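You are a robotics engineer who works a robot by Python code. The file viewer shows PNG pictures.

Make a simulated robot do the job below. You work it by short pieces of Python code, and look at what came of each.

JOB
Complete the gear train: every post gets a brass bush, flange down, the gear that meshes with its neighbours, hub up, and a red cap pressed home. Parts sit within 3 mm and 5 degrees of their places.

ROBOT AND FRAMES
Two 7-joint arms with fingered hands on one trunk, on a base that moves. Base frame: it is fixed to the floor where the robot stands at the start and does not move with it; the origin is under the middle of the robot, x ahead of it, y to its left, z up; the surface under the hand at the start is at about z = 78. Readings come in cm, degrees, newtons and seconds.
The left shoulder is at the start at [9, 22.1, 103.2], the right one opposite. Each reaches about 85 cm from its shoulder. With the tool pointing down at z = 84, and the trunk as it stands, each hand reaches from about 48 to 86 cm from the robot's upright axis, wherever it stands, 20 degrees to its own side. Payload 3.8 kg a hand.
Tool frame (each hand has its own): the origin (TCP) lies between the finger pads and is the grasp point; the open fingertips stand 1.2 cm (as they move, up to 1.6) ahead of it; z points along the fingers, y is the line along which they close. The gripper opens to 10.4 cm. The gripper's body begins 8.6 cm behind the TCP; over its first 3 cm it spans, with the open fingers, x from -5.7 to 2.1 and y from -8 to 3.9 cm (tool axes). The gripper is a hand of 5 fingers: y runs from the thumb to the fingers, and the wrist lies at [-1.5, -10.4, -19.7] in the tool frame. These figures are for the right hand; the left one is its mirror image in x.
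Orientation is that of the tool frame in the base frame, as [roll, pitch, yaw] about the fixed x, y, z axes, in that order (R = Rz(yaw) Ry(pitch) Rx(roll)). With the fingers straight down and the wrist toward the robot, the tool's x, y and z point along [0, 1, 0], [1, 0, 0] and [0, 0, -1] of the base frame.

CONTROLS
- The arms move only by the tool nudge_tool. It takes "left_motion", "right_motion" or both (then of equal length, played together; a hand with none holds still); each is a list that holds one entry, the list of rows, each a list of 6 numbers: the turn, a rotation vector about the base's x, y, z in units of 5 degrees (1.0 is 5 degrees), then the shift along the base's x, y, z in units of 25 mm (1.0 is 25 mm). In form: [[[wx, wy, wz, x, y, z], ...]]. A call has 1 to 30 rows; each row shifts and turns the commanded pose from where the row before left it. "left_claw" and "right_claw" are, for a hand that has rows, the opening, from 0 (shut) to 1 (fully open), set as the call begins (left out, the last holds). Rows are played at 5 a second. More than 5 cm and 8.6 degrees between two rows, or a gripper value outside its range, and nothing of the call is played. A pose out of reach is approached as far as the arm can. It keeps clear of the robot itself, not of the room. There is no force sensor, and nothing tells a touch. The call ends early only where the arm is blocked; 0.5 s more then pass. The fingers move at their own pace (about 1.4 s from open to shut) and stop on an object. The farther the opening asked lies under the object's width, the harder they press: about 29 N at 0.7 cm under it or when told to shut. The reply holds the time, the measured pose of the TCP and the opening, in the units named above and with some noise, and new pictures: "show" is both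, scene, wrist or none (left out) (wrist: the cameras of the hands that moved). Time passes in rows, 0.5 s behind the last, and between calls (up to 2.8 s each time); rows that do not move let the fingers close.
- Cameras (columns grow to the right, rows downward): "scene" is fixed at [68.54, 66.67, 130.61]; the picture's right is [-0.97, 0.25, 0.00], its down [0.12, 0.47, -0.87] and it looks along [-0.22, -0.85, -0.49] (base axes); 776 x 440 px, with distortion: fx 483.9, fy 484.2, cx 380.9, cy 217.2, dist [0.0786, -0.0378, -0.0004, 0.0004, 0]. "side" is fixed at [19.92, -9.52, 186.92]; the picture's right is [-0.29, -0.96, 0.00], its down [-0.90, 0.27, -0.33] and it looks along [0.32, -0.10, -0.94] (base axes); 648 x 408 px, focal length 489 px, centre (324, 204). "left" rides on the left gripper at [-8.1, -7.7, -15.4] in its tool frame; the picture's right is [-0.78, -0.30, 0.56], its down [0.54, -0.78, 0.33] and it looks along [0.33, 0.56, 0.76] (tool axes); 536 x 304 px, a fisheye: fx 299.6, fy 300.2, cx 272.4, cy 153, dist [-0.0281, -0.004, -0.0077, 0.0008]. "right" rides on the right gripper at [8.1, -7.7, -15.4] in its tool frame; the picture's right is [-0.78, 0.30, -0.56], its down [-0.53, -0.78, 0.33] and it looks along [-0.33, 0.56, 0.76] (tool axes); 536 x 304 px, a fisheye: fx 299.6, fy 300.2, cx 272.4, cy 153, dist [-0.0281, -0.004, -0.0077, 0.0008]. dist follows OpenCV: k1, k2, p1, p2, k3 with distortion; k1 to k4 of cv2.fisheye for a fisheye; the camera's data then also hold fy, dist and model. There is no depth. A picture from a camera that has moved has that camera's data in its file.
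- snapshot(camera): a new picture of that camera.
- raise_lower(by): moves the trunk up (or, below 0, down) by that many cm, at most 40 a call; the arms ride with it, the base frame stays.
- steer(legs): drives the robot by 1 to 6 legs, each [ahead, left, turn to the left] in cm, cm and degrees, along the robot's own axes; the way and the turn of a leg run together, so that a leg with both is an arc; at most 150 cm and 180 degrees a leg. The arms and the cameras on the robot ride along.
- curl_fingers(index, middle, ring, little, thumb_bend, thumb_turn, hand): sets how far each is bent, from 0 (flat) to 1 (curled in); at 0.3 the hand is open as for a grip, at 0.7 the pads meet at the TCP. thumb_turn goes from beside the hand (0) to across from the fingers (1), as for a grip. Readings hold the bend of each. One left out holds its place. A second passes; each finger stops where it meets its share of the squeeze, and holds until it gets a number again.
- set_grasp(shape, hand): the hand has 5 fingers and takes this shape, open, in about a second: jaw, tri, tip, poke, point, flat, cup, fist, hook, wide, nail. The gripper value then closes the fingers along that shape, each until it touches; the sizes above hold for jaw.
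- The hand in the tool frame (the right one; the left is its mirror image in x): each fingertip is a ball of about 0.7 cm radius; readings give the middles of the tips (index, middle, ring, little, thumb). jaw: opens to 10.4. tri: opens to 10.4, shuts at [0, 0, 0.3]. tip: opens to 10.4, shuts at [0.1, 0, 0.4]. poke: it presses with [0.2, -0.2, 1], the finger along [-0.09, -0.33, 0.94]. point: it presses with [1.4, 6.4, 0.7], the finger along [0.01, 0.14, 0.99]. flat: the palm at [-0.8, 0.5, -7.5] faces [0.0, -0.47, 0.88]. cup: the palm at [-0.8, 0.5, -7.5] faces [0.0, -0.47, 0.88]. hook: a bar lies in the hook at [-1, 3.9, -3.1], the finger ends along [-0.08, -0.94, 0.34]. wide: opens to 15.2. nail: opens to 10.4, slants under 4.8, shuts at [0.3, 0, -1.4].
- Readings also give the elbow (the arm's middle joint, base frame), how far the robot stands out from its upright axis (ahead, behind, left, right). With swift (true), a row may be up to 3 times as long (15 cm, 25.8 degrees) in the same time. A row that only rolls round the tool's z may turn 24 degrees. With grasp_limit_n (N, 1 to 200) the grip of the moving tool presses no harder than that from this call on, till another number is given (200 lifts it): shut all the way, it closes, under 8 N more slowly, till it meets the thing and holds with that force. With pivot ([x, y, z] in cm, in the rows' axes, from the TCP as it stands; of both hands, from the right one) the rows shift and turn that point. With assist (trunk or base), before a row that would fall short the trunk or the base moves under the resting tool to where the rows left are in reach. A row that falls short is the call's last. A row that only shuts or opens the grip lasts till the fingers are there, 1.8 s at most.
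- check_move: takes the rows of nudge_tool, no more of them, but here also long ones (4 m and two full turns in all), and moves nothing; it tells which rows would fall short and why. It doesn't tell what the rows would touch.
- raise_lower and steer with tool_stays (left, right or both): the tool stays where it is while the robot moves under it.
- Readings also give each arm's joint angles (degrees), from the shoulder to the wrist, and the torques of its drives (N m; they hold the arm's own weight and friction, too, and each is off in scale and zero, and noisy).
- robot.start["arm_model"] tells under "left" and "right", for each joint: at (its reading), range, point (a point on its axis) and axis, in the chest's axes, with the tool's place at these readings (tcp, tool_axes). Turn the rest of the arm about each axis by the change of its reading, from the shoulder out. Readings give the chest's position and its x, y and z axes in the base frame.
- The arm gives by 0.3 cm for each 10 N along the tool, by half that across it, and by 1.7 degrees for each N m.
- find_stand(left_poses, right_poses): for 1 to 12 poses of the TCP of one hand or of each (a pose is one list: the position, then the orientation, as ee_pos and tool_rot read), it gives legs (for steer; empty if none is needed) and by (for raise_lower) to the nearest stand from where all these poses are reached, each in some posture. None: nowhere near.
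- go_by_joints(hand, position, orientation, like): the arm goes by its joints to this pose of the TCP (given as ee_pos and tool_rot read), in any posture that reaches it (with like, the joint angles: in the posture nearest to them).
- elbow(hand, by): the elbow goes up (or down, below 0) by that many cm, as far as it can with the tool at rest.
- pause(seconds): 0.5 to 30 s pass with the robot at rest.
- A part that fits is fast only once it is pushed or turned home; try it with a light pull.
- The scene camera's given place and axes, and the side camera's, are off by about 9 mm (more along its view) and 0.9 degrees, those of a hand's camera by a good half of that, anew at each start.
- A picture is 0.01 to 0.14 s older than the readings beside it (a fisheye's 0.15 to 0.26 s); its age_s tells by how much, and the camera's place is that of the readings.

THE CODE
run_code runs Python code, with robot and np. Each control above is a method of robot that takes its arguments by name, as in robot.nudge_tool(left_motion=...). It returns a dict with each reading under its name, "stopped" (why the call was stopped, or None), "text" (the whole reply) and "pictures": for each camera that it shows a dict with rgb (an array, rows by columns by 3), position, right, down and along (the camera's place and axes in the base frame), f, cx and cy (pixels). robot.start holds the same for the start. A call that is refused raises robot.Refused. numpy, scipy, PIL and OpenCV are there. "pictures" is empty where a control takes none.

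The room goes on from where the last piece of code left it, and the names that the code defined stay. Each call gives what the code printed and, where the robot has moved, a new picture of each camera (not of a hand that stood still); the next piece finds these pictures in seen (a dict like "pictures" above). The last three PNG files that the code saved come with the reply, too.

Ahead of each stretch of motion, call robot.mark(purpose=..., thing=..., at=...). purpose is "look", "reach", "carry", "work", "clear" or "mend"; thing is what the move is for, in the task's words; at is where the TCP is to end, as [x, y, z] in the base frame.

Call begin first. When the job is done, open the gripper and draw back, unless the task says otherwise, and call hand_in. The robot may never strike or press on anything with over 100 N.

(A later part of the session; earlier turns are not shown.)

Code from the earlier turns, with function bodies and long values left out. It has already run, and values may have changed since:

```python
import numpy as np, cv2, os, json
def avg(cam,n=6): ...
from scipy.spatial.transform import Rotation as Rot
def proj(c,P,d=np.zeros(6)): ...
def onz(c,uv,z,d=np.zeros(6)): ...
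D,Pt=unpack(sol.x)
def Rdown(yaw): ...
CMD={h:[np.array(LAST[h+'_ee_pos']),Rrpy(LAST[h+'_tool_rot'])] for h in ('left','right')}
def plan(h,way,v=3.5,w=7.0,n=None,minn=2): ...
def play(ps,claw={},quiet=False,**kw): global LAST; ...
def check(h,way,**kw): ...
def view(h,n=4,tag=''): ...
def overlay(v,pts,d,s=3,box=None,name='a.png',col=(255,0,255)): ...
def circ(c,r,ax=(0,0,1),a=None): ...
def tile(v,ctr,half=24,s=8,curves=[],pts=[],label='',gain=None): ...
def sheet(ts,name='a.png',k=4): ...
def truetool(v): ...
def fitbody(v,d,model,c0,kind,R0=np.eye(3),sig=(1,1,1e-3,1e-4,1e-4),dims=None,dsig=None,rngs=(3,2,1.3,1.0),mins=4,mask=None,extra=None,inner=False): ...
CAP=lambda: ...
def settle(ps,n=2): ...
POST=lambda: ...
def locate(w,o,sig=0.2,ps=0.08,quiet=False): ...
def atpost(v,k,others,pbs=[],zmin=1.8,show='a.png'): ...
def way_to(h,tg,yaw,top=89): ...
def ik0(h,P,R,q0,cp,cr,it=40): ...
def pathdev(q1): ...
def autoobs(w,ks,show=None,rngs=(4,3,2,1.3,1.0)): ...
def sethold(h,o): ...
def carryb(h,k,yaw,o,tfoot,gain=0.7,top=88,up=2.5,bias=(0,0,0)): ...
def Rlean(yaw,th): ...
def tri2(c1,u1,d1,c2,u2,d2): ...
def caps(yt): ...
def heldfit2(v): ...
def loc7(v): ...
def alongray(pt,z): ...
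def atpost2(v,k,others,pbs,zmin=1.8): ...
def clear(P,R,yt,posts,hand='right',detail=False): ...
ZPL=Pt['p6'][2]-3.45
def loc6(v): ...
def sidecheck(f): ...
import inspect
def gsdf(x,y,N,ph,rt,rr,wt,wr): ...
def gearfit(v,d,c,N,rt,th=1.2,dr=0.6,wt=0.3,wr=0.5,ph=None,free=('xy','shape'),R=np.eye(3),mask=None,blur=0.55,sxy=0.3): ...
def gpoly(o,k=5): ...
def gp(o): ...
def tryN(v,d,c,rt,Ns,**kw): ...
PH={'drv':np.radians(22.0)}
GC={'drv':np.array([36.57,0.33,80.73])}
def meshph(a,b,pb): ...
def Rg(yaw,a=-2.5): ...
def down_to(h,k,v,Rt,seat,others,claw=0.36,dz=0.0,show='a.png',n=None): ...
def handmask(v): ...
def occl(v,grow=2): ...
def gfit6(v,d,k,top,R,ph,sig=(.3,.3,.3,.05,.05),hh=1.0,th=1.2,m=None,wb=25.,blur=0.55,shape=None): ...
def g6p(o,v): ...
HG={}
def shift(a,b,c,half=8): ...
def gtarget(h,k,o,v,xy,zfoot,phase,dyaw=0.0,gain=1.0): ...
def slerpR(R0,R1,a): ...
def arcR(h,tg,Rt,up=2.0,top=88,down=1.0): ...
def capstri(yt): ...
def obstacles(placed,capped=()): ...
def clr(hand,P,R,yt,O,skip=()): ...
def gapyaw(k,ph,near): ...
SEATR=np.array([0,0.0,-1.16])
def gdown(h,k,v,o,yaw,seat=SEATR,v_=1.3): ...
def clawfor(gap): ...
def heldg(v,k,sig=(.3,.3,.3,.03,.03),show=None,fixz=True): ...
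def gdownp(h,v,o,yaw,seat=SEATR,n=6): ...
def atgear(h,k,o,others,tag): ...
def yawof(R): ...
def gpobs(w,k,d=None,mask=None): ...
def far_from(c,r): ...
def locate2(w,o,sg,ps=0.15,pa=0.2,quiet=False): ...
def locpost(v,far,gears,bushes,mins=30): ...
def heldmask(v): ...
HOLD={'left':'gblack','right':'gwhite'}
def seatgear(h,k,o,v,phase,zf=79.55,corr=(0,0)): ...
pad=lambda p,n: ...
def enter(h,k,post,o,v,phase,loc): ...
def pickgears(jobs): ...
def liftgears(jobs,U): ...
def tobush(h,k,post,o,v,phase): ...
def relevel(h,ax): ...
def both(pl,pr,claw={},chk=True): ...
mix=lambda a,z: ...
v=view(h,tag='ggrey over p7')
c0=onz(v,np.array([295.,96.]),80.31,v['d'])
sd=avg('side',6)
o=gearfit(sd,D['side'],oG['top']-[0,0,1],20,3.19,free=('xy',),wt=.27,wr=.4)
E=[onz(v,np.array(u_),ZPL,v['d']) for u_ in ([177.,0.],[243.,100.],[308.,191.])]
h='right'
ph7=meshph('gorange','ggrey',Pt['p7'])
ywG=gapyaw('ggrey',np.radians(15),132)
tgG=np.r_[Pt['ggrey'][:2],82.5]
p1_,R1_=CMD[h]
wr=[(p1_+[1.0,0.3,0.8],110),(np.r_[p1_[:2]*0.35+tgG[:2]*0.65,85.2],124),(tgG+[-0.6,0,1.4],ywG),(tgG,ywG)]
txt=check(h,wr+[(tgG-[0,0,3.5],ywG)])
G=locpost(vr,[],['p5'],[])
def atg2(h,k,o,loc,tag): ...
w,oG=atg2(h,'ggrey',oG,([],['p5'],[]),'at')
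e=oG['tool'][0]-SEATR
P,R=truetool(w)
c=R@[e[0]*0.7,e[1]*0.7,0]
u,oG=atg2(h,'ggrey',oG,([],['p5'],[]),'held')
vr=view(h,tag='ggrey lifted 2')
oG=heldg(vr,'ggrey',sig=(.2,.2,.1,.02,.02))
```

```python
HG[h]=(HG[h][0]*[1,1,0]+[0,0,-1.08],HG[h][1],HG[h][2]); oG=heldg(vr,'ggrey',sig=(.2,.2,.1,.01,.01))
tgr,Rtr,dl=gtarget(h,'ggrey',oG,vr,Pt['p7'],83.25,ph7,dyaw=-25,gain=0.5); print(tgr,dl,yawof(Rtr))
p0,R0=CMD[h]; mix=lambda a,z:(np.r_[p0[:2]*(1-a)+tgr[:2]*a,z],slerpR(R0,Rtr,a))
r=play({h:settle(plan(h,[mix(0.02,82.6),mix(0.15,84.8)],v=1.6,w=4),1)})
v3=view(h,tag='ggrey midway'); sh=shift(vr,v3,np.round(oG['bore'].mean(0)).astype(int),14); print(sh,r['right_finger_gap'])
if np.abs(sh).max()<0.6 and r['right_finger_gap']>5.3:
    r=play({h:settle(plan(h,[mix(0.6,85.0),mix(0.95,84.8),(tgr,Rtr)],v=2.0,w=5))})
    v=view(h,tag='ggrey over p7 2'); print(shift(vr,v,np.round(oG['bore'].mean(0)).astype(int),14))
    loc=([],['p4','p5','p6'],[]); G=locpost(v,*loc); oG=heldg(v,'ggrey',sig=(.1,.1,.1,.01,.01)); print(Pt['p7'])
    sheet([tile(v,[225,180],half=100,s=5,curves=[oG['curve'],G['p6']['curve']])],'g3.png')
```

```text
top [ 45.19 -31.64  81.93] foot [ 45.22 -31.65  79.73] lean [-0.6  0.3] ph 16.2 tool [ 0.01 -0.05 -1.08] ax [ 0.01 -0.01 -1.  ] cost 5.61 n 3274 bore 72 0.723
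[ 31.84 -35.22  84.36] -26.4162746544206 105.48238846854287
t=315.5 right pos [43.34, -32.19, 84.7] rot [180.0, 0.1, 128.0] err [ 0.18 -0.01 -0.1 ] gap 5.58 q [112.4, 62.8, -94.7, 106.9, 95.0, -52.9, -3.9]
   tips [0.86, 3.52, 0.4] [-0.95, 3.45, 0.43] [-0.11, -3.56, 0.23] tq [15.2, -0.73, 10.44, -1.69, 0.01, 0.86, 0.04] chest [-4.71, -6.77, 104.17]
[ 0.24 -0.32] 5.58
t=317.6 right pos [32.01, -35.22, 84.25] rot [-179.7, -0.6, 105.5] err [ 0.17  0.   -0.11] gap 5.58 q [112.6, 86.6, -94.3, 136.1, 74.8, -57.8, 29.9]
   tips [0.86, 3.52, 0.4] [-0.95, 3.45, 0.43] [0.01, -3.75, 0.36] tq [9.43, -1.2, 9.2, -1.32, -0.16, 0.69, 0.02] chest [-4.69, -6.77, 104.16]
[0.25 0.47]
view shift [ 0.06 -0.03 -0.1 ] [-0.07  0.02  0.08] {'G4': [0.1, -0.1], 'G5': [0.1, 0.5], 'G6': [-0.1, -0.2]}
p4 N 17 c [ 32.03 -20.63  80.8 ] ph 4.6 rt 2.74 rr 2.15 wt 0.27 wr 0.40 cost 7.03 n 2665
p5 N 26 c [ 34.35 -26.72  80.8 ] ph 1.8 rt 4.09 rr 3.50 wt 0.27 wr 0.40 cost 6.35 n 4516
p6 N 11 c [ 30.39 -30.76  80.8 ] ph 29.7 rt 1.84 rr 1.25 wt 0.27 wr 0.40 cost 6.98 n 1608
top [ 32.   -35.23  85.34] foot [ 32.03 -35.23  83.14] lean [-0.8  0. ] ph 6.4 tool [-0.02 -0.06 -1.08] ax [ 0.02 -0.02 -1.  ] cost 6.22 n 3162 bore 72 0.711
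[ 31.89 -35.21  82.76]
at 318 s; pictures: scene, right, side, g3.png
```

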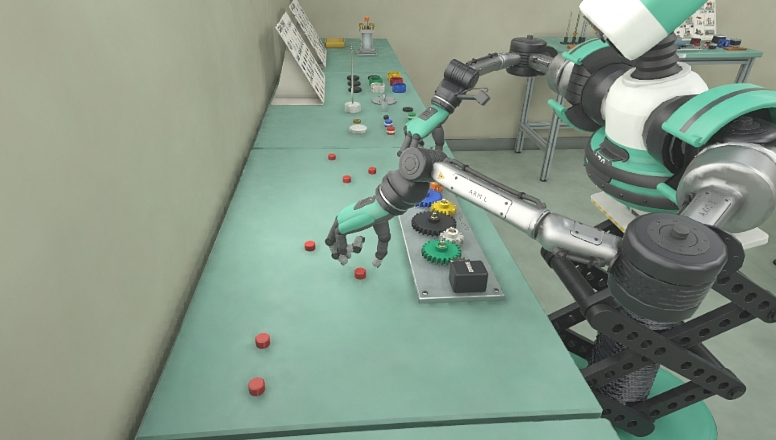

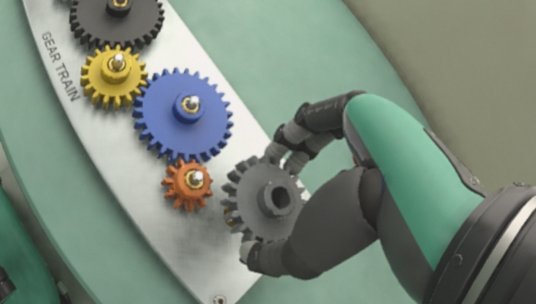

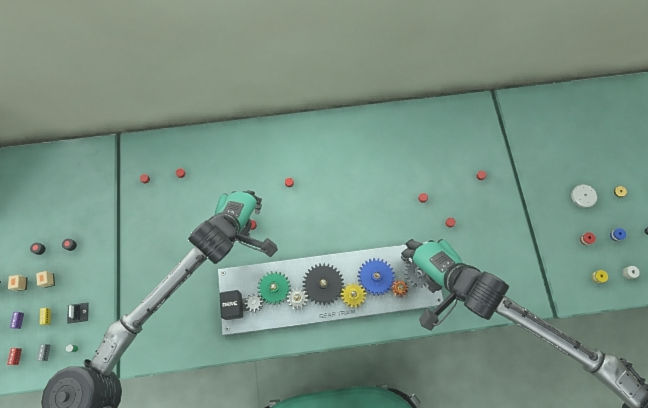

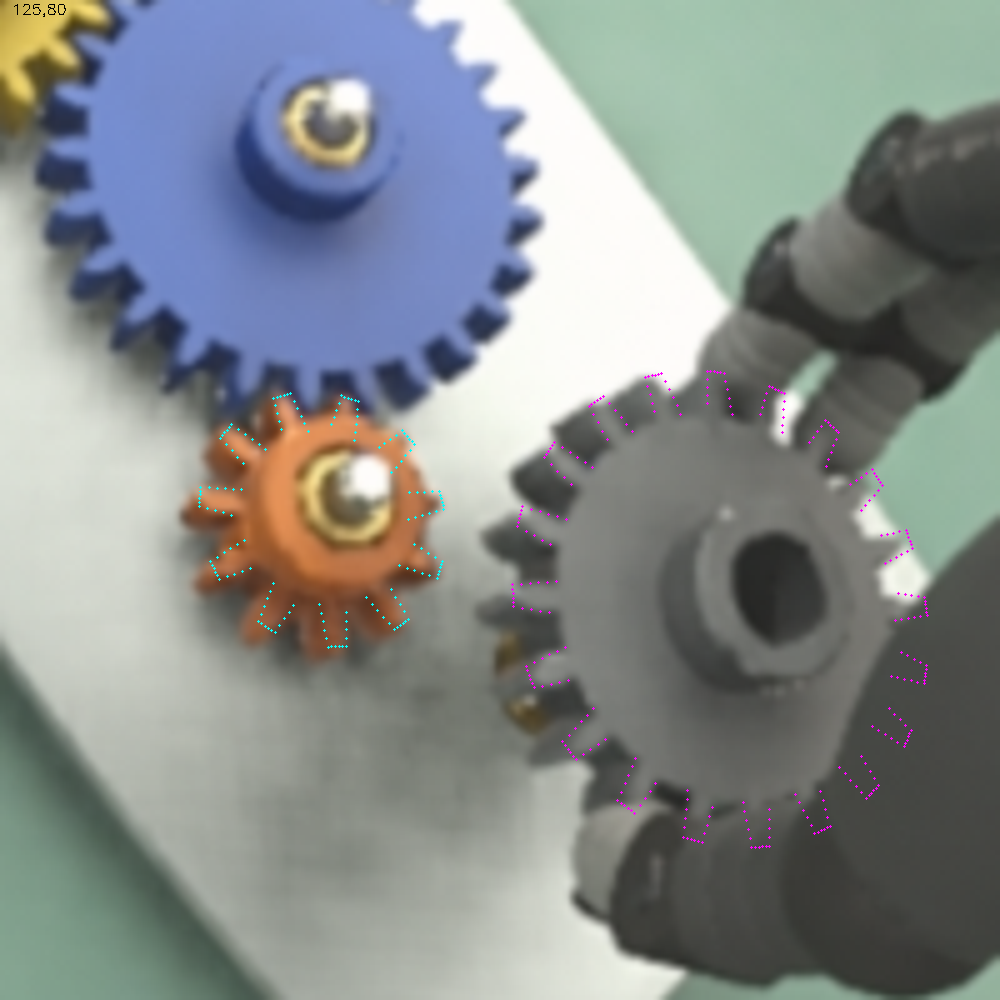

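```python
relevel(h,[0.008,-0.008,-1]); oG=heldg(v,'ggrey',sig=(.1,.1,.1,1e-3,1e-3))
r=tobush(h,'ggrey','p7',oG,v,ph7)
v=view(h,tag='ggrey at p7'); G=locpost(v,*loc); oG=heldg(v,'ggrey',sig=(.1,.1,.1,1e-3,1e-3))
ts=[]
if np.linalg.norm(oG['foot'][:2]-Pt['p7'][:2])<0.15:
    v1,oG,ok=enter(h,'ggrey','p7',oG,v,ph7,loc); print(ok)
    ts=[tile(v1,[245,195],half=90,s=5,curves=[oG['curve'],proj(v1,circ(Pt['p7'],0.3),v1['d'])])]
    if ok:
        r=seatgear(h,'ggrey',oG,v1,ph7,zf=79.6)
        v2=view(h,tag='ggrey seated'); G=locpost(v2,*loc); oG=heldg(v2,'ggrey',sig=(.1,.1,.1,.02,.02))
        ts.append(tile(v2,[245,195],half=90,s=5,curves=[oG['curve']]))
    sheet(ts,'g4.png')
```

```text
top [ 32.   -35.22  85.34] foot [ 32.01 -35.21  83.14] lean [-0.1 -0.3] ph 6.5 tool [-0.02 -0.05 -1.08] ax [ 0.01 -0.01 -1.  ] cost 6.22 n 3134 bore 72 0.712
shift [-0.12  0.01 -0.94] 1.4
t=318.9 right pos [31.92, -35.15, 83.33] rot [-179.5, -0.4, 106.6] err [ 0.2   0.06 -0.09] gap 5.58 q [111.4, 86.7, -94.9, 136.0, 74.1, -56.5, 28.6]
   tips [0.86, 3.52, 0.4] [-0.95, 3.45, 0.43] [0.01, -3.75, 0.36] tq [9.07, -0.55, 9.11, -1.19, -0.18, 0.77, -0.02] chest [-4.71, -6.77, 104.17]
view shift [0.08 0.01 0.  ] [0.   0.01 0.07] {'G4': [0.0, -0.2], 'G5': [-0.0, 0.4], 'G6': [0.0, -0.1]}
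p4 N 17 c [ 32.01 -20.66  80.8 ] ph 4.5 rt 2.74 rr 2.15 wt 0.27 wr 0.40 cost 7.06 n 2774
p5 N 26 c [ 34.32 -26.75  80.8 ] ph 1.8 rt 4.09 rr 3.50 wt 0.27 wr 0.40 cost 6.40 n 4709
p6 N 11 c [ 30.36 -30.76  80.8 ] ph 31.7 rt 1.84 rr 1.25 wt 0.27 wr 0.40 cost 7.30 n 1603
top [ 31.84 -35.18  84.45] foot [ 31.83 -35.17  82.25] lean [ 0.  -0.1] ph 7.5 tool [-0.01 -0.06 -1.08] ax [ 0.01 -0.01 -1.  ] cost 6.12 n 3138 bore 72 0.713
shift [ 0.05 -0.03 -0.95] 0.4
t=320.5 right pos [31.95, -35.16, 82.4] rot [179.9, -0.1, 107.3] err [ 0.18  0.09 -0.07] gap 5.58 q [110.1, 86.9, -95.6, 136.2, 72.1, -54.8, 28.5]
   tips [0.86, 3.52, 0.4] [-0.95, 3.45, 0.43] [-0.06, -3.64, 0.32] tq [8.16, 0.32, 8.75, -1.17, -0.23, 0.87, 0.04] chest [-4.71, -6.77, 104.17]
view shift [ 0.09 -0.04  0.03] [-0.02  0.03  0.12] {'G4': [0.1, -0.3], 'G5': [-0.1, 0.4], 'G6': [0.0, -0.1]}
p4 N 17 c [ 32.   -20.66  80.8 ] ph 4.6 rt 2.74 rr 2.15 wt 0.27 wr 0.40 cost 7.04 n 2929
p5 N 26 c [ 34.32 -26.73  80.8 ] ph 1.9 rt 4.09 rr 3.50 wt 0.27 wr 0.40 cost 6.30 n 4984
p6 N 11 c [ 30.36 -30.73  80.8 ] ph 32.2 rt 1.84 rr 1.25 wt 0.27 wr 0.40 cost 7.20 n 1636
top [ 31.91 -35.19  83.55] foot [ 31.91 -35.16  81.35] lean [ 0.1 -0.8] ph 9.2 tool [-0.04 -0.08 -1.08] ax [-0.01 -0.   -1.  ] cost 6.22 n 3050 bore 72 0.718
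dtq [-0.9  0.9 -0.4  0.  -0.1  0.1  0.1] moved 0.03
True
turn -1.3600599521441545 down 1.753302855733665
t=322.3 right pos [32.05, -35.15, 80.71] rot [179.9, -0.2, 105.9] err [ 0.28  0.1  -0.01] gap 5.59 q [107.8, 86.6, -96.9, 136.2, 67.9, -53.0, 31.4]
   tips [0.86, 3.52, 0.4] [-0.95, 3.45, 0.43] [-0.05, -3.72, 0.36] tq [7.71, -0.64, 7.63, -1.06, -0.18, 0.48, 0.0] chest [-4.75, -6.75, 104.18]
view shift [ 0.07 -0.02  0.02] [-0.01  0.01  0.06] {'G4': [0.0, -0.2], 'G5': [-0.1, 0.5], 'G6': [0.0, -0.1]}
p4 N 17 c [ 32.01 -20.66  80.8 ] ph 4.6 rt 2.74 rr 2.15 wt 0.27 wr 0.40 cost 6.95 n 3295
p5 N 26 c [ 34.34 -26.74  80.8 ] ph 1.9 rt 4.09 rr 3.50 wt 0.27 wr 0.40 cost 6.34 n 5629
p6 N 11 c [ 30.37 -30.76  80.8 ] ph 31.2 rt 1.84 rr 1.25 wt 0.27 wr 0.40 cost 7.08 n 1747
top [ 31.97 -35.18  81.77] foot [ 32.   -35.19  79.57] lean [-0.7  0.4] ph 6.6 tool [-0.04 -0.02 -1.08] ax [ 0.02 -0.01 -1.  ] cost 6.45 n 3170 bore 51 0.688
at 322 s; pictures: scene, right, side, g4.png
```

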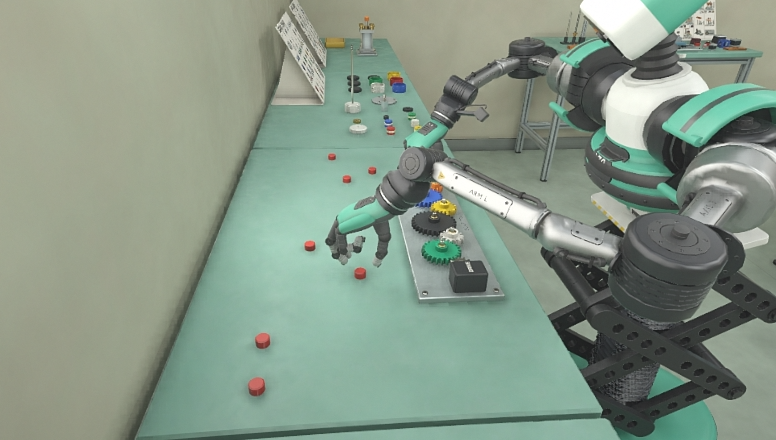

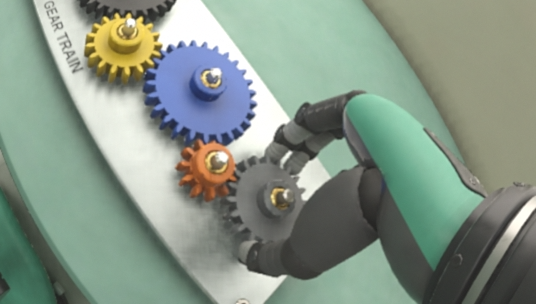

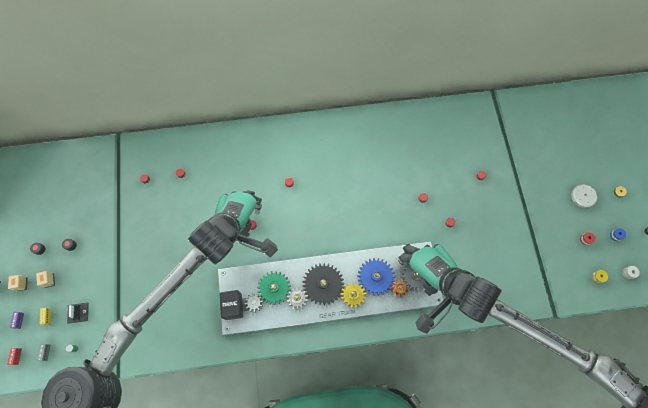

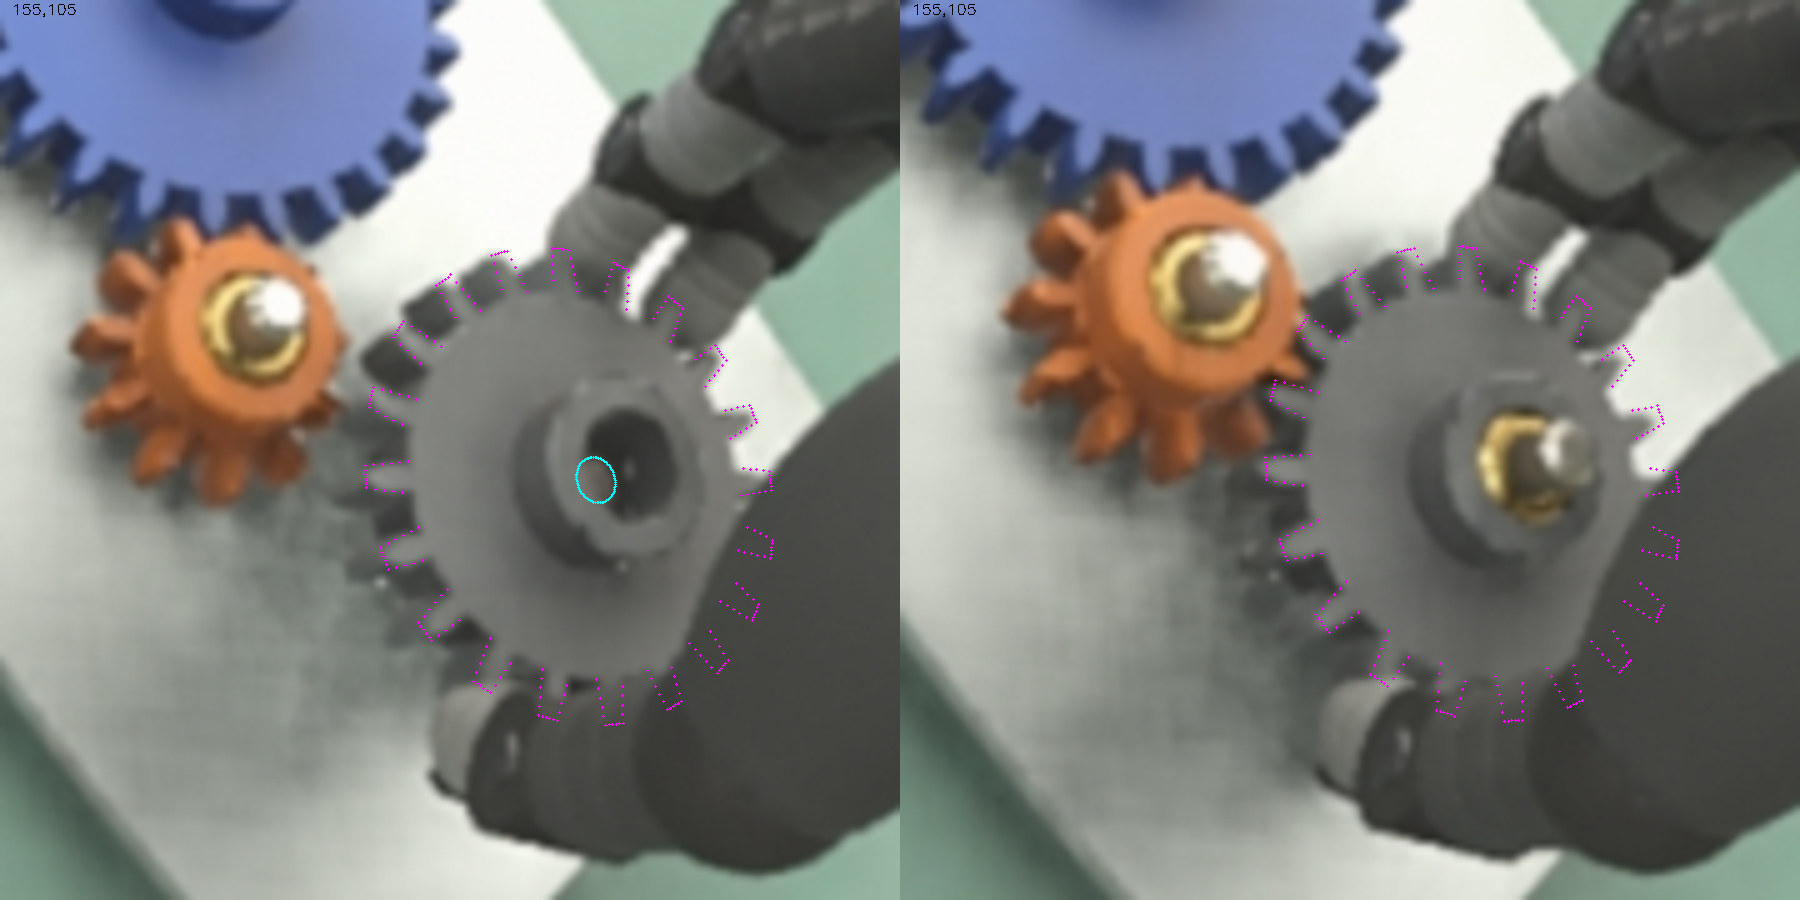

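```python
robot.mark(purpose='clear',thing='grey gear',at=[31.9,-35.2,85.0])
p,R=CMD['right']
r=play({'right':[(p+[0,0,z],R) for z in (0,0.05,0.5,1.6,3.0,4.2)]},{'right':clawfor(6.9)},quiet=True)
HOLD['right']=None; GC['ggrey']=np.r_[Pt['p7'][:2],80.8]; del Pt['ggrey']
vA=view('right',tag='above p7')
tc_=np.r_[Pt['c6'][:2],82.0]; p1_,R1_=CMD['right']
wr=[(np.r_[p1_[:2]*0.45+tc_[:2]*0.55,85.3],116),(tc_+[-0.5,0.6,1.6],124),(tc_,125)]
txt=check('right',wr+[(tc_-[0,0,3],125)]); print(txt[:200])
robot.mark(purpose='reach',thing='red cap',at=[41.4,-47.5,79.2])
r=play({'right':settle(plan('right',wr))},{'right':0.31})
vr=view('right',tag='over c6')
G=locpost(vA,[],['p4','p5','p6','p7'],[])
sd=avg('side',6); sc=avg('scene',6)
sheet([tile(sd,[330,290],half=110,s=5),tile(sc,[430,230],half=55,s=10)],'g5.png')
```

```text
every row is in reach
right fingertips at the last pose, as now bent (base frame): [[44.4, -44.3, 78.6], [45.4, -45.8, 78.6], [42.3, -49.9, 84.5], [43.0, -50.9, 85.2], [38.1, -49.8, 78.7]]
t=326.8 right pos [41.74, -47.57, 81.86] rot [-179.8, -0.1, 125.0] err [ 0.31 -0.11 -0.14] gap 3.11 q [103.9, 75.4, -89.4, 95.4, 106.7, -55.2, -29.9]
   tips [0.88, 2.26, 0.45] [-0.87, 2.34, 0.39] [0.06, -2.41, 0.29] tq [13.56, 1.21, 10.62, -1.11, 0.2, 0.78, 0.04] chest [-4.71, -6.77, 104.17]
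view shift [ 0.05 -0.02 -0.16] [-0.05 -0.02 -0.04] {'G4': [0.1, -0.0], 'G5': [-0.2, 0.4], 'G6': [0.0, -0.2], 'G7': [0.0, -0.1]}
p4 N 17 c [ 32.04 -20.63  80.8 ] ph 4.7 rt 2.74 rr 2.15 wt 0.27 wr 0.40 cost 6.93 n 2603
p5 N 26 c [ 34.37 -26.74  80.8 ] ph 2.0 rt 4.09 rr 3.50 wt 0.27 wr 0.40 cost 6.28 n 4371
p6 N 11 c [ 30.39 -30.76  80.8 ] ph 32.5 rt 1.84 rr 1.25 wt 0.27 wr 0.40 cost 7.08 n 1294
p7 N 20 c [ 31.89 -35.22  80.8 ] ph 6.8 rt 3.19 rr 2.60 wt 0.27 wr 0.40 cost 6.05 n 3386
at 327 s; pictures: scene, right, side
```

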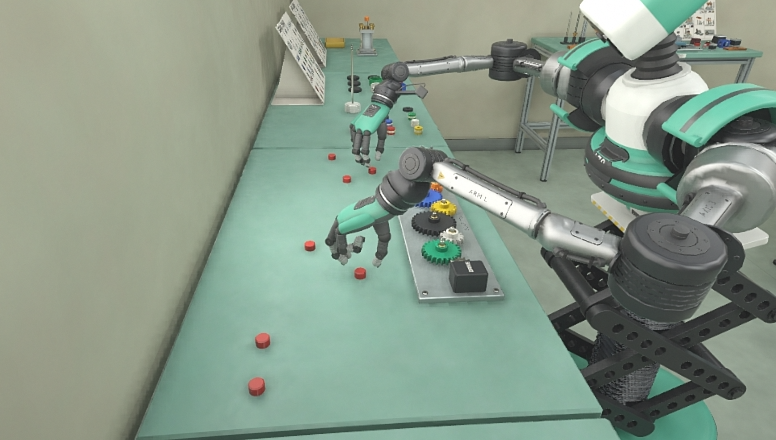

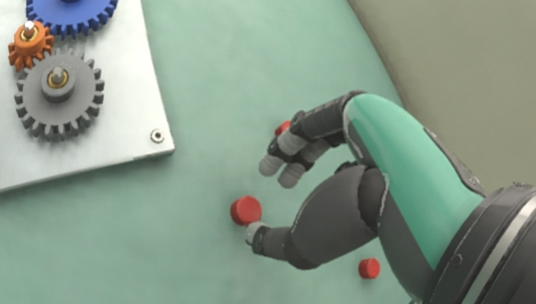

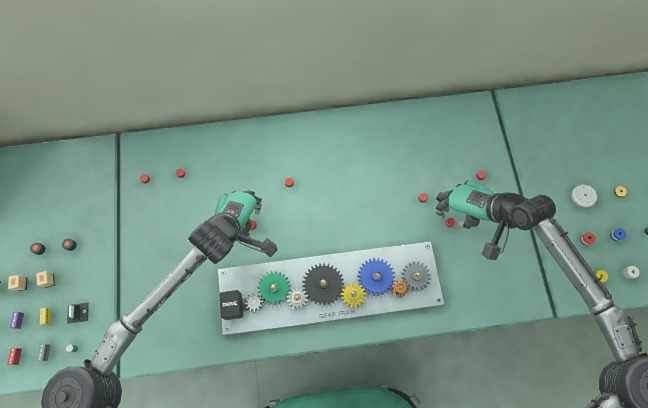

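```python
SEATC=np.array([0,0.03,-0.2]); HC={}
def capfit(v,c,R0=np.eye(3),sig=(.3,.3,1e-3,1e-4,1e-4),rngs=(4,3,2,1.3,1.0),hide=True,**kw):
    m=occl(v,grow=0); H,W=m.shape
    f=fitbody(v,v['d'],CAP,c,'red',R0=R0,sig=sig,rngs=rngs,**kw)
    P,R=truetool(v); f['tool']=(R.T@(f['c']-P),R.T@f['R']); f['top']=f['c']; f['foot']=f['c']-1.23*f['R'][:,2]
    print(f"cap top {f['c'].round(2)} lean {np.degrees(f['R'][:2,2]).round(1)} tool {f['tool'][0].round(2)} n {f['n']} rms {f['rms']:.2f}")
    return f
def capdown(h,v,f,yaw,n=5):
    P,R=truetool(v); Rt=Rdown(yaw)@R.T@CMD[h][1]
    p=CMD[h][0]+(f['top']-Rdown(yaw)@SEATC-P); p0=CMD[h][0]
    a=np.r_[p[:2],max(p[2]+1.7,p0[2]*0.5+p[2]*0.5)]
    return plan(h,[(a,Rt),(p,Rt)],v=1.3,w=5,n=n)
h='left'; vl=view(h,tag='over c3'); locate(vl,autoobs(vl,['c3','c4'])); f=capfit(vl,Pt['c3'])
robot.mark(purpose='reach',thing='red cap',at=[54.3,-3.5,79.2])
r=play({h:settle(capdown(h,vl,f,60),1)},{h:0.3})
w=view(h,tag='at c3'); locate(w,autoobs(w,['c4'])); f=capfit(w,f['c'])
sheet([tile(w,f['curve'].mean(0),half=45,s=9,curves=[f['curve'],f['e']])],'c1.png')
```

```text
view shift [ 0.05  0.03 -0.05] [-0.05 -0.03 -0.01] {'c3': [0.0, -0.0], 'c4': [-0.0, 0.1]}
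cap top [54.27 -3.46 79.35] lean [0. 0.] tool [0.13 0.07 2.65] n 101 rms 0.10
t=328.1 left pos [54.23, -3.48, 79.2] rot [179.9, 0.0, 59.6] err [-0.14 -0.09  0.05] gap 2.92 q [90.5, 46.2, -76.6, 98.2, 60.0, -61.3, 33.6]
   tips [-0.94, 2.1, 0.32] [0.84, 2.21, 0.44] [0.03, -2.29, 0.29] tq [13.17, 0.54, 8.2, 2.47, -0.17, 0.33, -0.09] chest [-4.74, -6.78, 104.17]
view shift [-0.04 -0.07 -0.02] [0.04 0.05 0.02] {'c4': [0.0, -0.0]}
cap top [54.28 -3.46 79.35] lean [-0. -0.] tool [ 0.09 -0.02  0.05] n 108 rms 0.12
at 328 s; pictures: scene, left, side, c1.png
```

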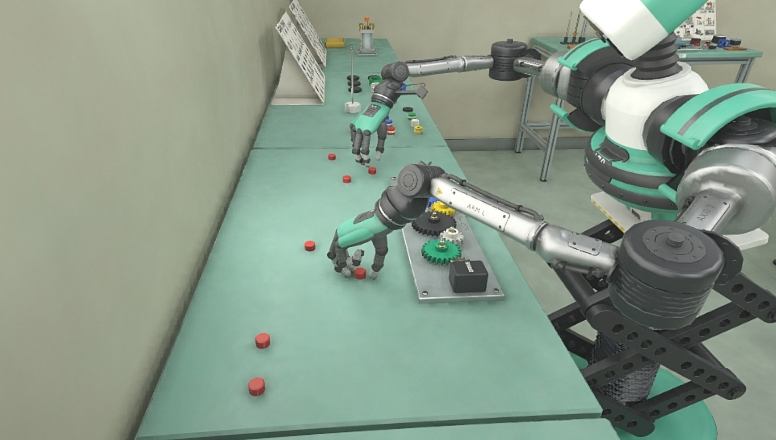

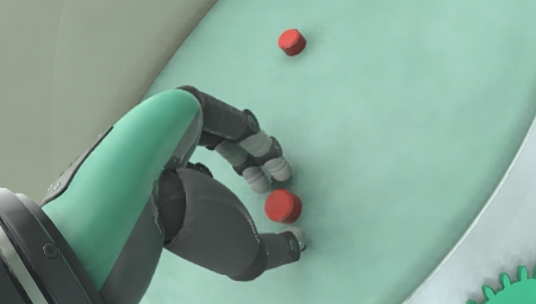

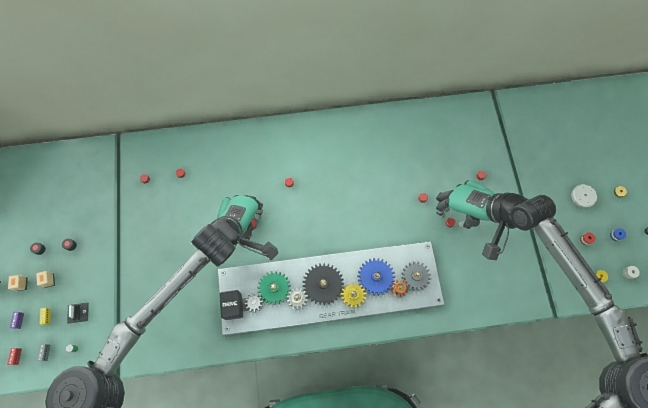

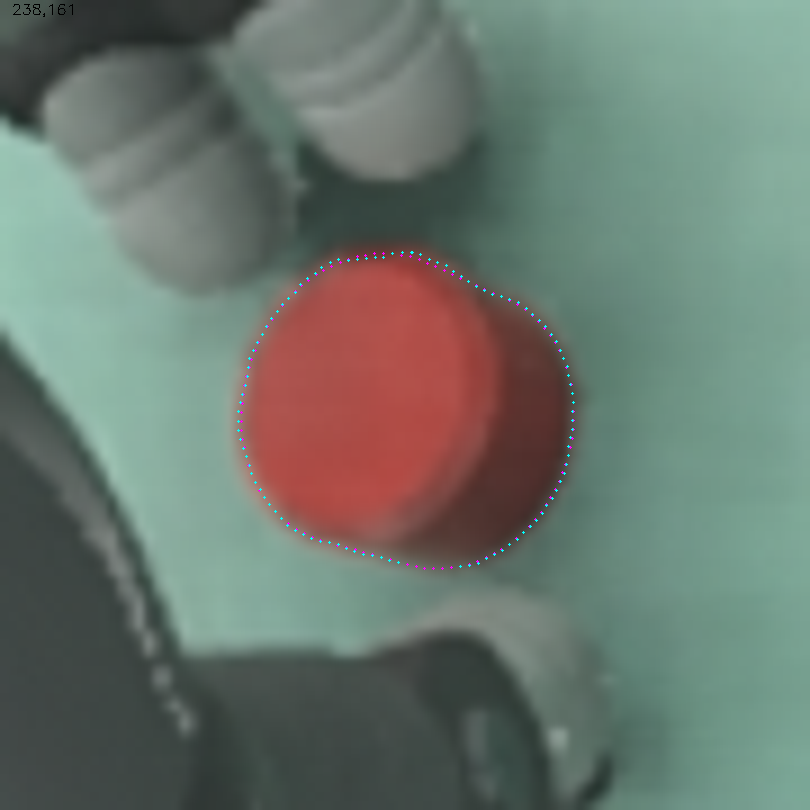

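```python
def capclose(hs,W,F,claw=0.095,dz=0.12):
    ps={}
    for hh in hs:
        e=F[hh]['tool'][0]-SEATC; assert np.abs(e[:2]).max()<0.35 and abs(e[2])<0.45
        P,R=truetool(W[hh]); c=R@[e[0]*0.8,e[1]*0.8,0]; ps[hh]=[(CMD[hh][0]+[c[0],c[1],-dz],CMD[hh][1])]*4
    return play(ps,{hh:claw for hh in hs},grasp_limit_n=200)
def heldcap(v,sig=(.15,.15,1e-3,1e-4,1e-4),**kw):
    h=v['hand']; P,R=truetool(v); t,Rb=HC[h]
    f=capfit(v,P+R@t,R0=R@Rb,sig=sig,rngs=(2.5,1.5,1.0),**kw); return f
r=capclose(['left'],{'left':w},{'left':f})
u=view(h,tag='c3 held'); locate(u,autoobs(u,['c4'])); f=capfit(u,f['c']); HC[h]=f['tool']
t0=tile(u,[284,206],half=45,s=8,curves=[f['curve'],f['e']])
robot.mark(purpose='carry',thing='red cap',at=[38.5,-4.6,83.2])
r=play({h:settle([(CMD[h][0]+[0,0,z],CMD[h][1]) for z in (0.3,0.9,1.5,1.8)],2)})
vl=view(h,tag='c3 lifted'); locate(vl,autoobs(vl,['c4'])); f=heldcap(vl); print(shift(u,vl,(280,203),14))
f2=heldcap(vl,sig=(.15,.15,.15,.05,.05))
sheet([t0,tile(vl,[284,206],half=45,s=8,curves=[f['curve'],f['e']])],'c2.png')
```

```text
t=329.3 left pos [54.21, -3.43, 79.08] rot [-180.0, 0.0, 59.6] err [-0.16 -0.12  0.05] gap 1.25 q [90.4, 46.4, -76.6, 98.4, 60.1, -61.3, 33.6]
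   tips [-0.83, 1.04, 0.45] [0.87, 1.26, 0.42] [-0.1, -1.51, 0.25] tq [12.39, 0.47, 7.45, 2.1, -0.36, 0.38, -0.02] chest [-4.76, -6.77, 104.17]
view shift [-0. -0. -0.] [-0.  0.  0.] {'c4': [0.0, 0.0]}
cap top [54.19 -3.26 79.35] lean [0. 0.] tool [ 0.16 -0.   -0.01] n 85 rms 0.20
t=331.0 left pos [54.26, -3.44, 80.75] rot [-180.0, 0.0, 59.7] err [-0.11 -0.13 -0.08] gap 1.29 q [91.6, 46.5, -75.5, 98.6, 61.4, -63.0, 33.0]
   tips [-0.94, 1.1, 0.33] [0.85, 1.32, 0.33] [-0.03, -1.62, 0.35] tq [14.59, -0.36, 9.38, 2.51, -0.29, 0.53, -0.07] chest [-4.71, -6.77, 104.17]
view shift [ 0.   -0.03  0.02] [ 0.04  0.01 -0.  ] {'c4': [0.0, -0.0]}
cap top [54.34 -3.17 80.93] lean [-0.1 -0. ] tool [ 0.19 -0.   -0.01] n 86 rms 0.11
[-0.9   0.33]
cap top [54.28 -3.17 81.01] lean [0.1 0.4] tool [ 0.15 -0.05 -0.09] n 86 rms 0.10
at 331 s; pictures: scene, left, side, c2.png
```

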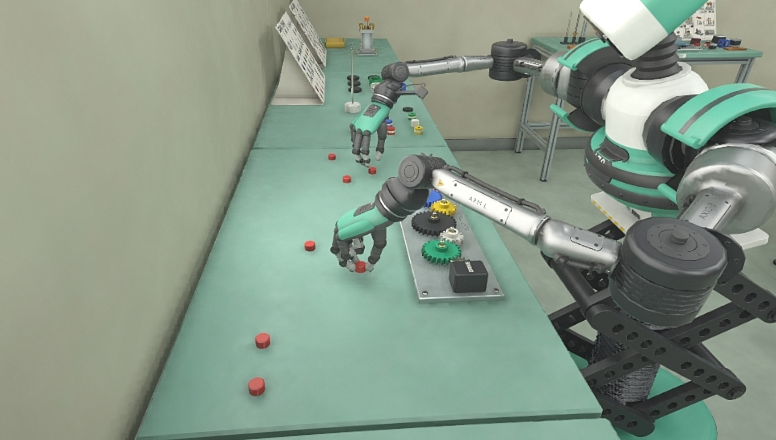

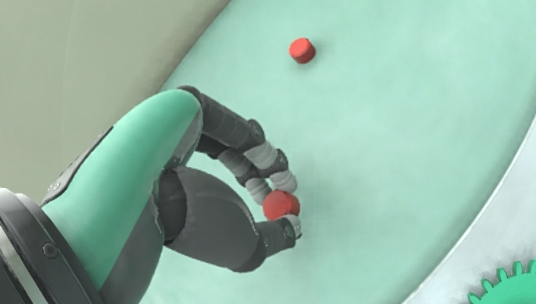

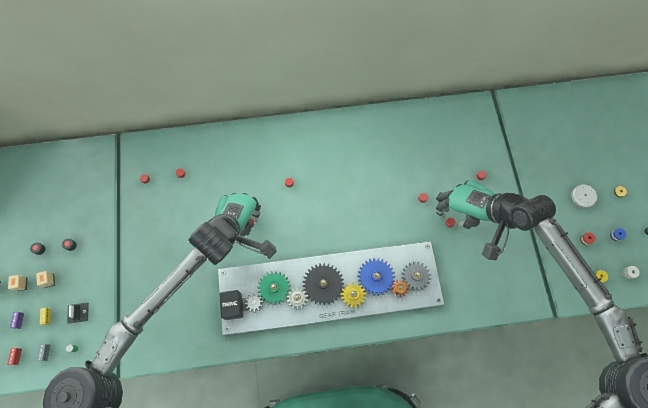

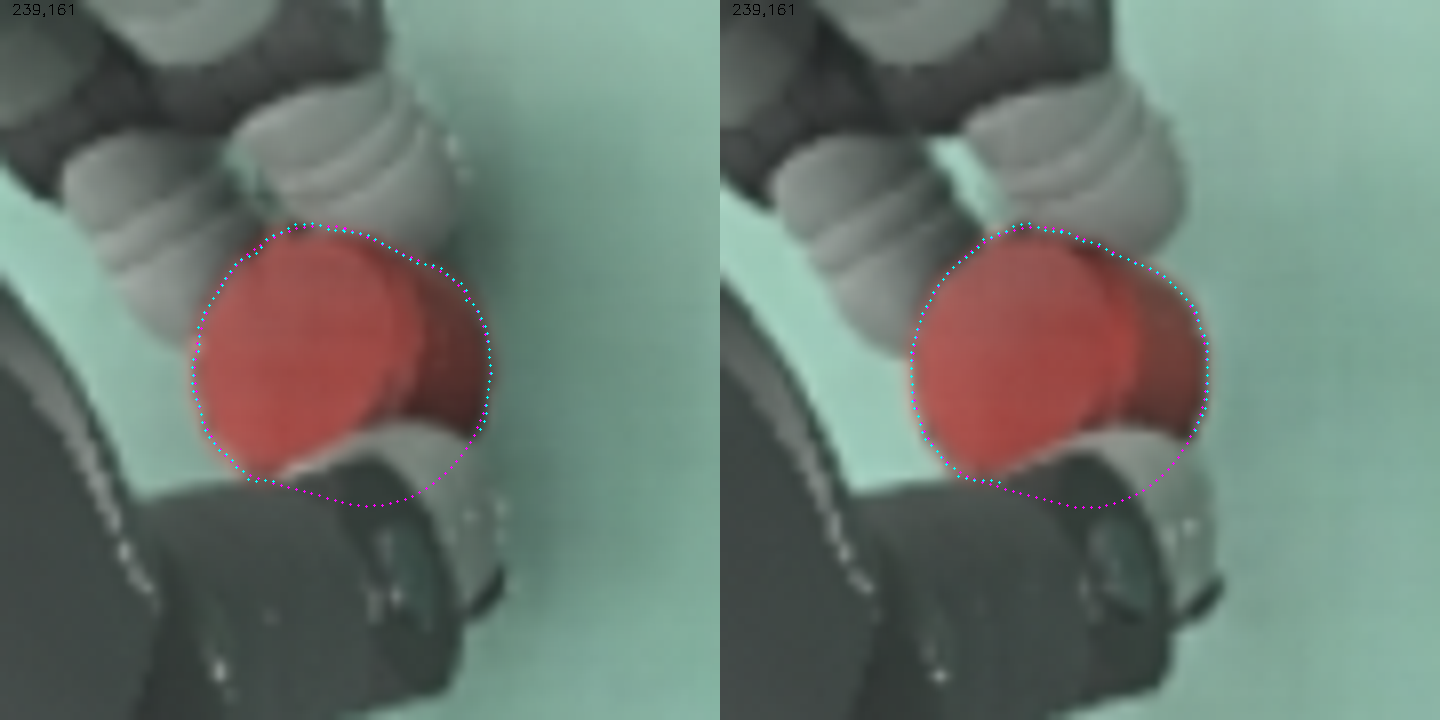

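```python
def ctarget(h,f,v,xy,zfoot,yaw=None):
    P,R=truetool(v); Q=np.eye(3) if yaw is None else Rot.from_rotvec([0,0,np.radians(yaw-yawof(CMD[h][1]))]).as_matrix()
    Pn=np.array([xy[0],xy[1],zfoot])+Q@(P-f['foot'])
    return CMD[h][0]+(Pn-P),Q@CMD[h][1]
def capway(h,f,v,post,yaw,zf=83.2,top=85.0):
    tg,Rt=ctarget(h,f,v,Pt[post],zf,yaw); p0,R0=CMD[h]; L=np.linalg.norm(tg[:2]-p0[:2]); mix=lambda a,z:(np.r_[p0[:2]*(1-a)+tg[:2]*a,z],slerpR(R0,Rt,a))
    a1=max(0.1,1-14/L)
    return [mix(a1,p0[2]+0.8),mix(max(a1+0.2,1-7/L),top-0.4),mix(1-2.0/L,top-0.1),(tg,Rt)]
HC[h]=f['tool']; del Pt['c3']
way=capway(h,f,vl,'p1',60); print([w_[0].round(1) for w_ in way])
r=play({h:settle(plan(h,way,v=2.2,w=5))})
v=view(h,tag='cap over p1'); v['d']=D[h].copy(); f=heldcap(v)
overlay(v,{k:Pt[k] for k in Pt if k[0] in 'pcs'},D[h],s=3,name='b.png')
```

```text
[array([52.5, -3.5, 81.6]), array([45.5, -4.1, 84.6]), array([40.6, -4.6, 84.9]), array([38.6, -4.8, 84.3])]
t=333.5 left pos [38.38, -4.77, 84.37] rot [179.9, 0.0, 59.7] err [-0.19 -0.02  0.04] gap 1.28 q [92.5, 55.9, -74.2, 132.7, 57.1, -76.5, 55.7]
   tips [-0.95, 1.18, 0.41] [0.83, 1.29, 0.34] [-0.09, -1.5, 0.32] tq [10.88, -0.76, 8.08, 1.35, -0.43, 0.31, -0.07] chest [-4.9, -6.88, 104.31]
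cap top [38.47 -4.63 84.53] lean [-0.2 -0. ] tool [ 0.14 -0.02 -0.01] n 86 rms 0.22
at 334 s; pictures: scene, left, side, b.png
```

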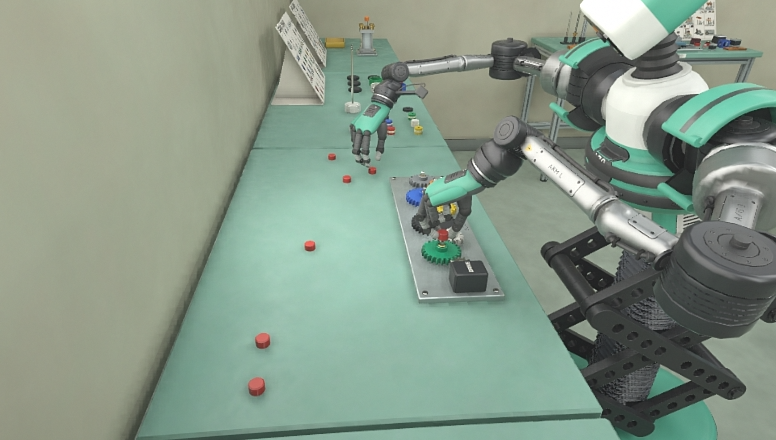

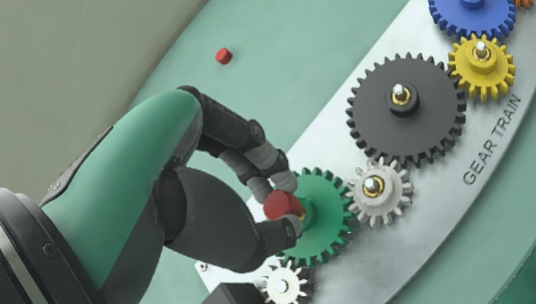

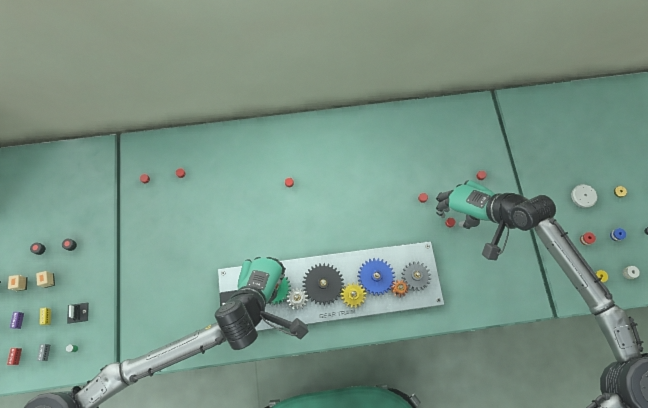

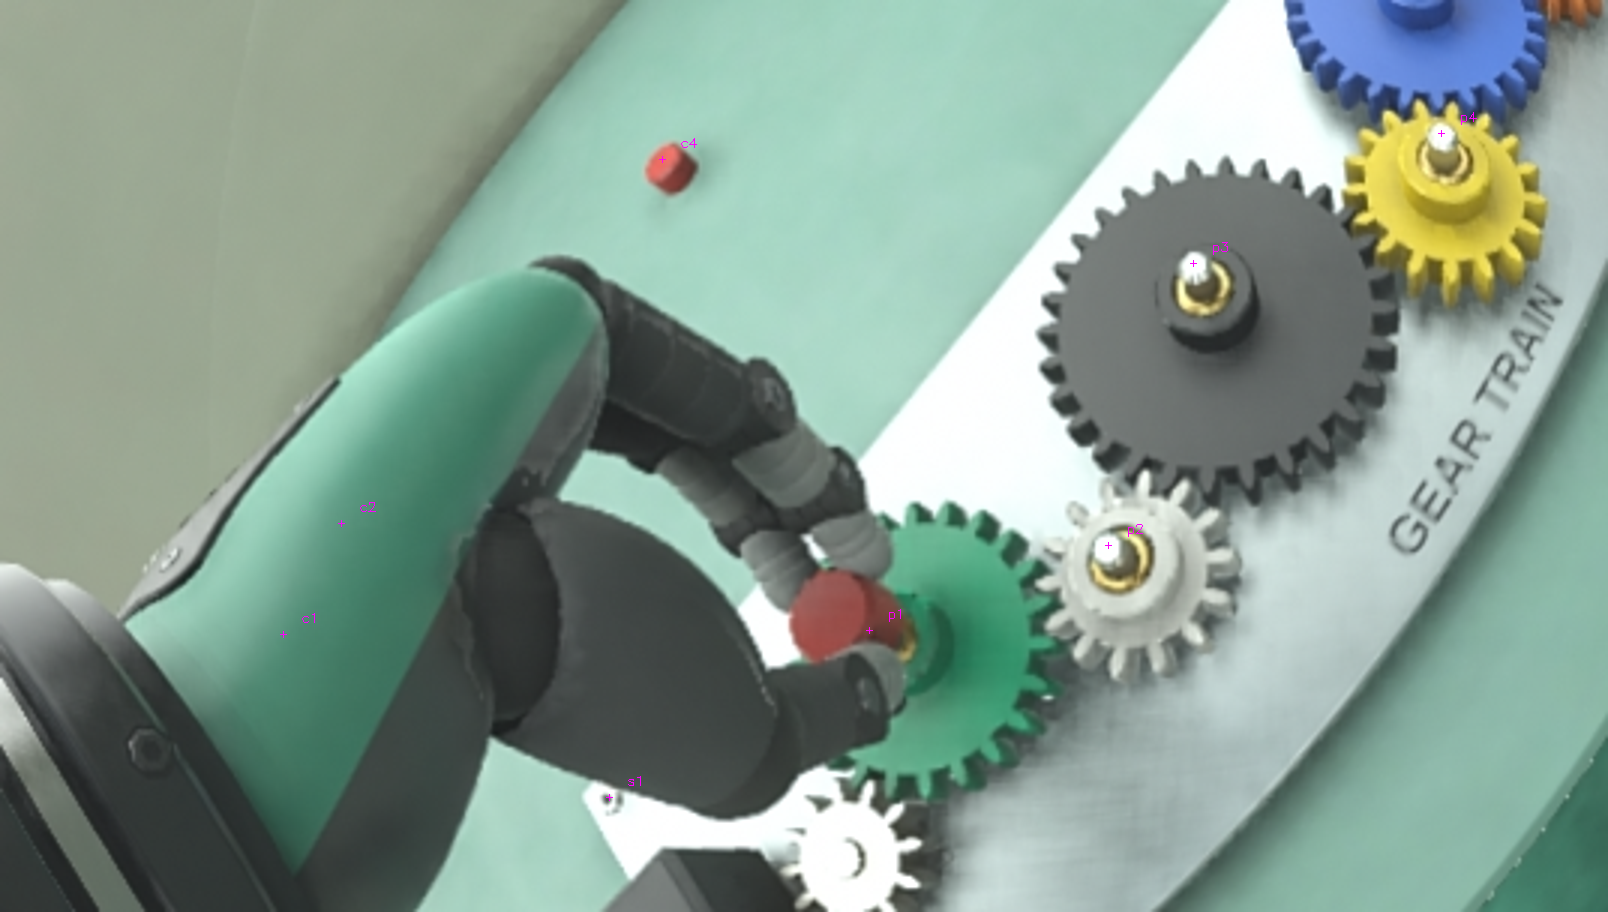

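```python
exec(inspect.getsource(heldmask).replace("    return m>0","    if HC.get(h) is not None and HASCAP.get(h):\n        t,Rb=HC[h]; tc=toolcam(h); pts=np.vstack([proj(tc,circ(t-z*Rb[:,2],1.15,Rb[:,2]),D[h]) for z in (0,1.25)]); cv2.fillConvexPoly(m,cv2.convexHull(pts.round().astype(np.int32)),1)\n    return m>0"))
HASCAP={'left':True,'right':False}
loc=(['c4'],['p1','p2','p3','p4'],[])
G=locpost(v,*loc); f=heldcap(v); f2=heldcap(v,sig=(.15,.15,.15,.05,.05)); print(Pt['p1'])
print(shift(vl,v,(274,204),10))
sheet([tile(v,[290,206],half=45,s=9,curves=[f['curve'],f['e'],proj(v,circ(np.r_[Pt['p1'][:2],81.85],0.69),v['d']),proj(v,circ(np.r_[Pt['p1'][:2],81.8],1.18),v['d'])])],'c3.png')
```

```text
view shift [ 0.04 -0.01 -0.07] [ 0.09  0.03 -0.06] {'c4': [0.2, -0.4], 'G1': [0.2, 0.2], 'G2': [-0.0, 0.2], 'G3': [-0.0, -0.3], 'G4': [-0.5, -0.0]}
p1 N 23 c [38.57 -4.62 80.8 ] ph 9.4 rt 3.64 rr 3.05 wt 0.27 wr 0.40 cost 6.79 n 2871
p2 N 14 c [34.84 -8.83 80.8 ] ph 11.3 rt 2.29 rr 1.70 wt 0.27 wr 0.40 cost 7.15 n 2767
p3 N 29 c [ 36.25 -15.12  80.8 ] ph 4.9 rt 4.54 rr 3.95 wt 0.27 wr 0.40 cost 6.36 n 5782
p4 N 17 c [ 31.99 -20.67  80.8 ] ph 4.7 rt 2.74 rr 2.15 wt 0.27 wr 0.40 cost 7.13 n 2629
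cap top [38.52 -4.68 84.46] lean [-0.2  0.1] tool [ 0.14 -0.02 -0.01] n 86 rms 0.22
cap top [38.45 -4.69 84.56] lean [0.1 0. ] tool [ 0.09 -0.08 -0.11] n 87 rms 0.21
[38.54 -4.62 82.76]
[ 0.44 -0.4 ]
at 334 s; pictures: c3.png
```

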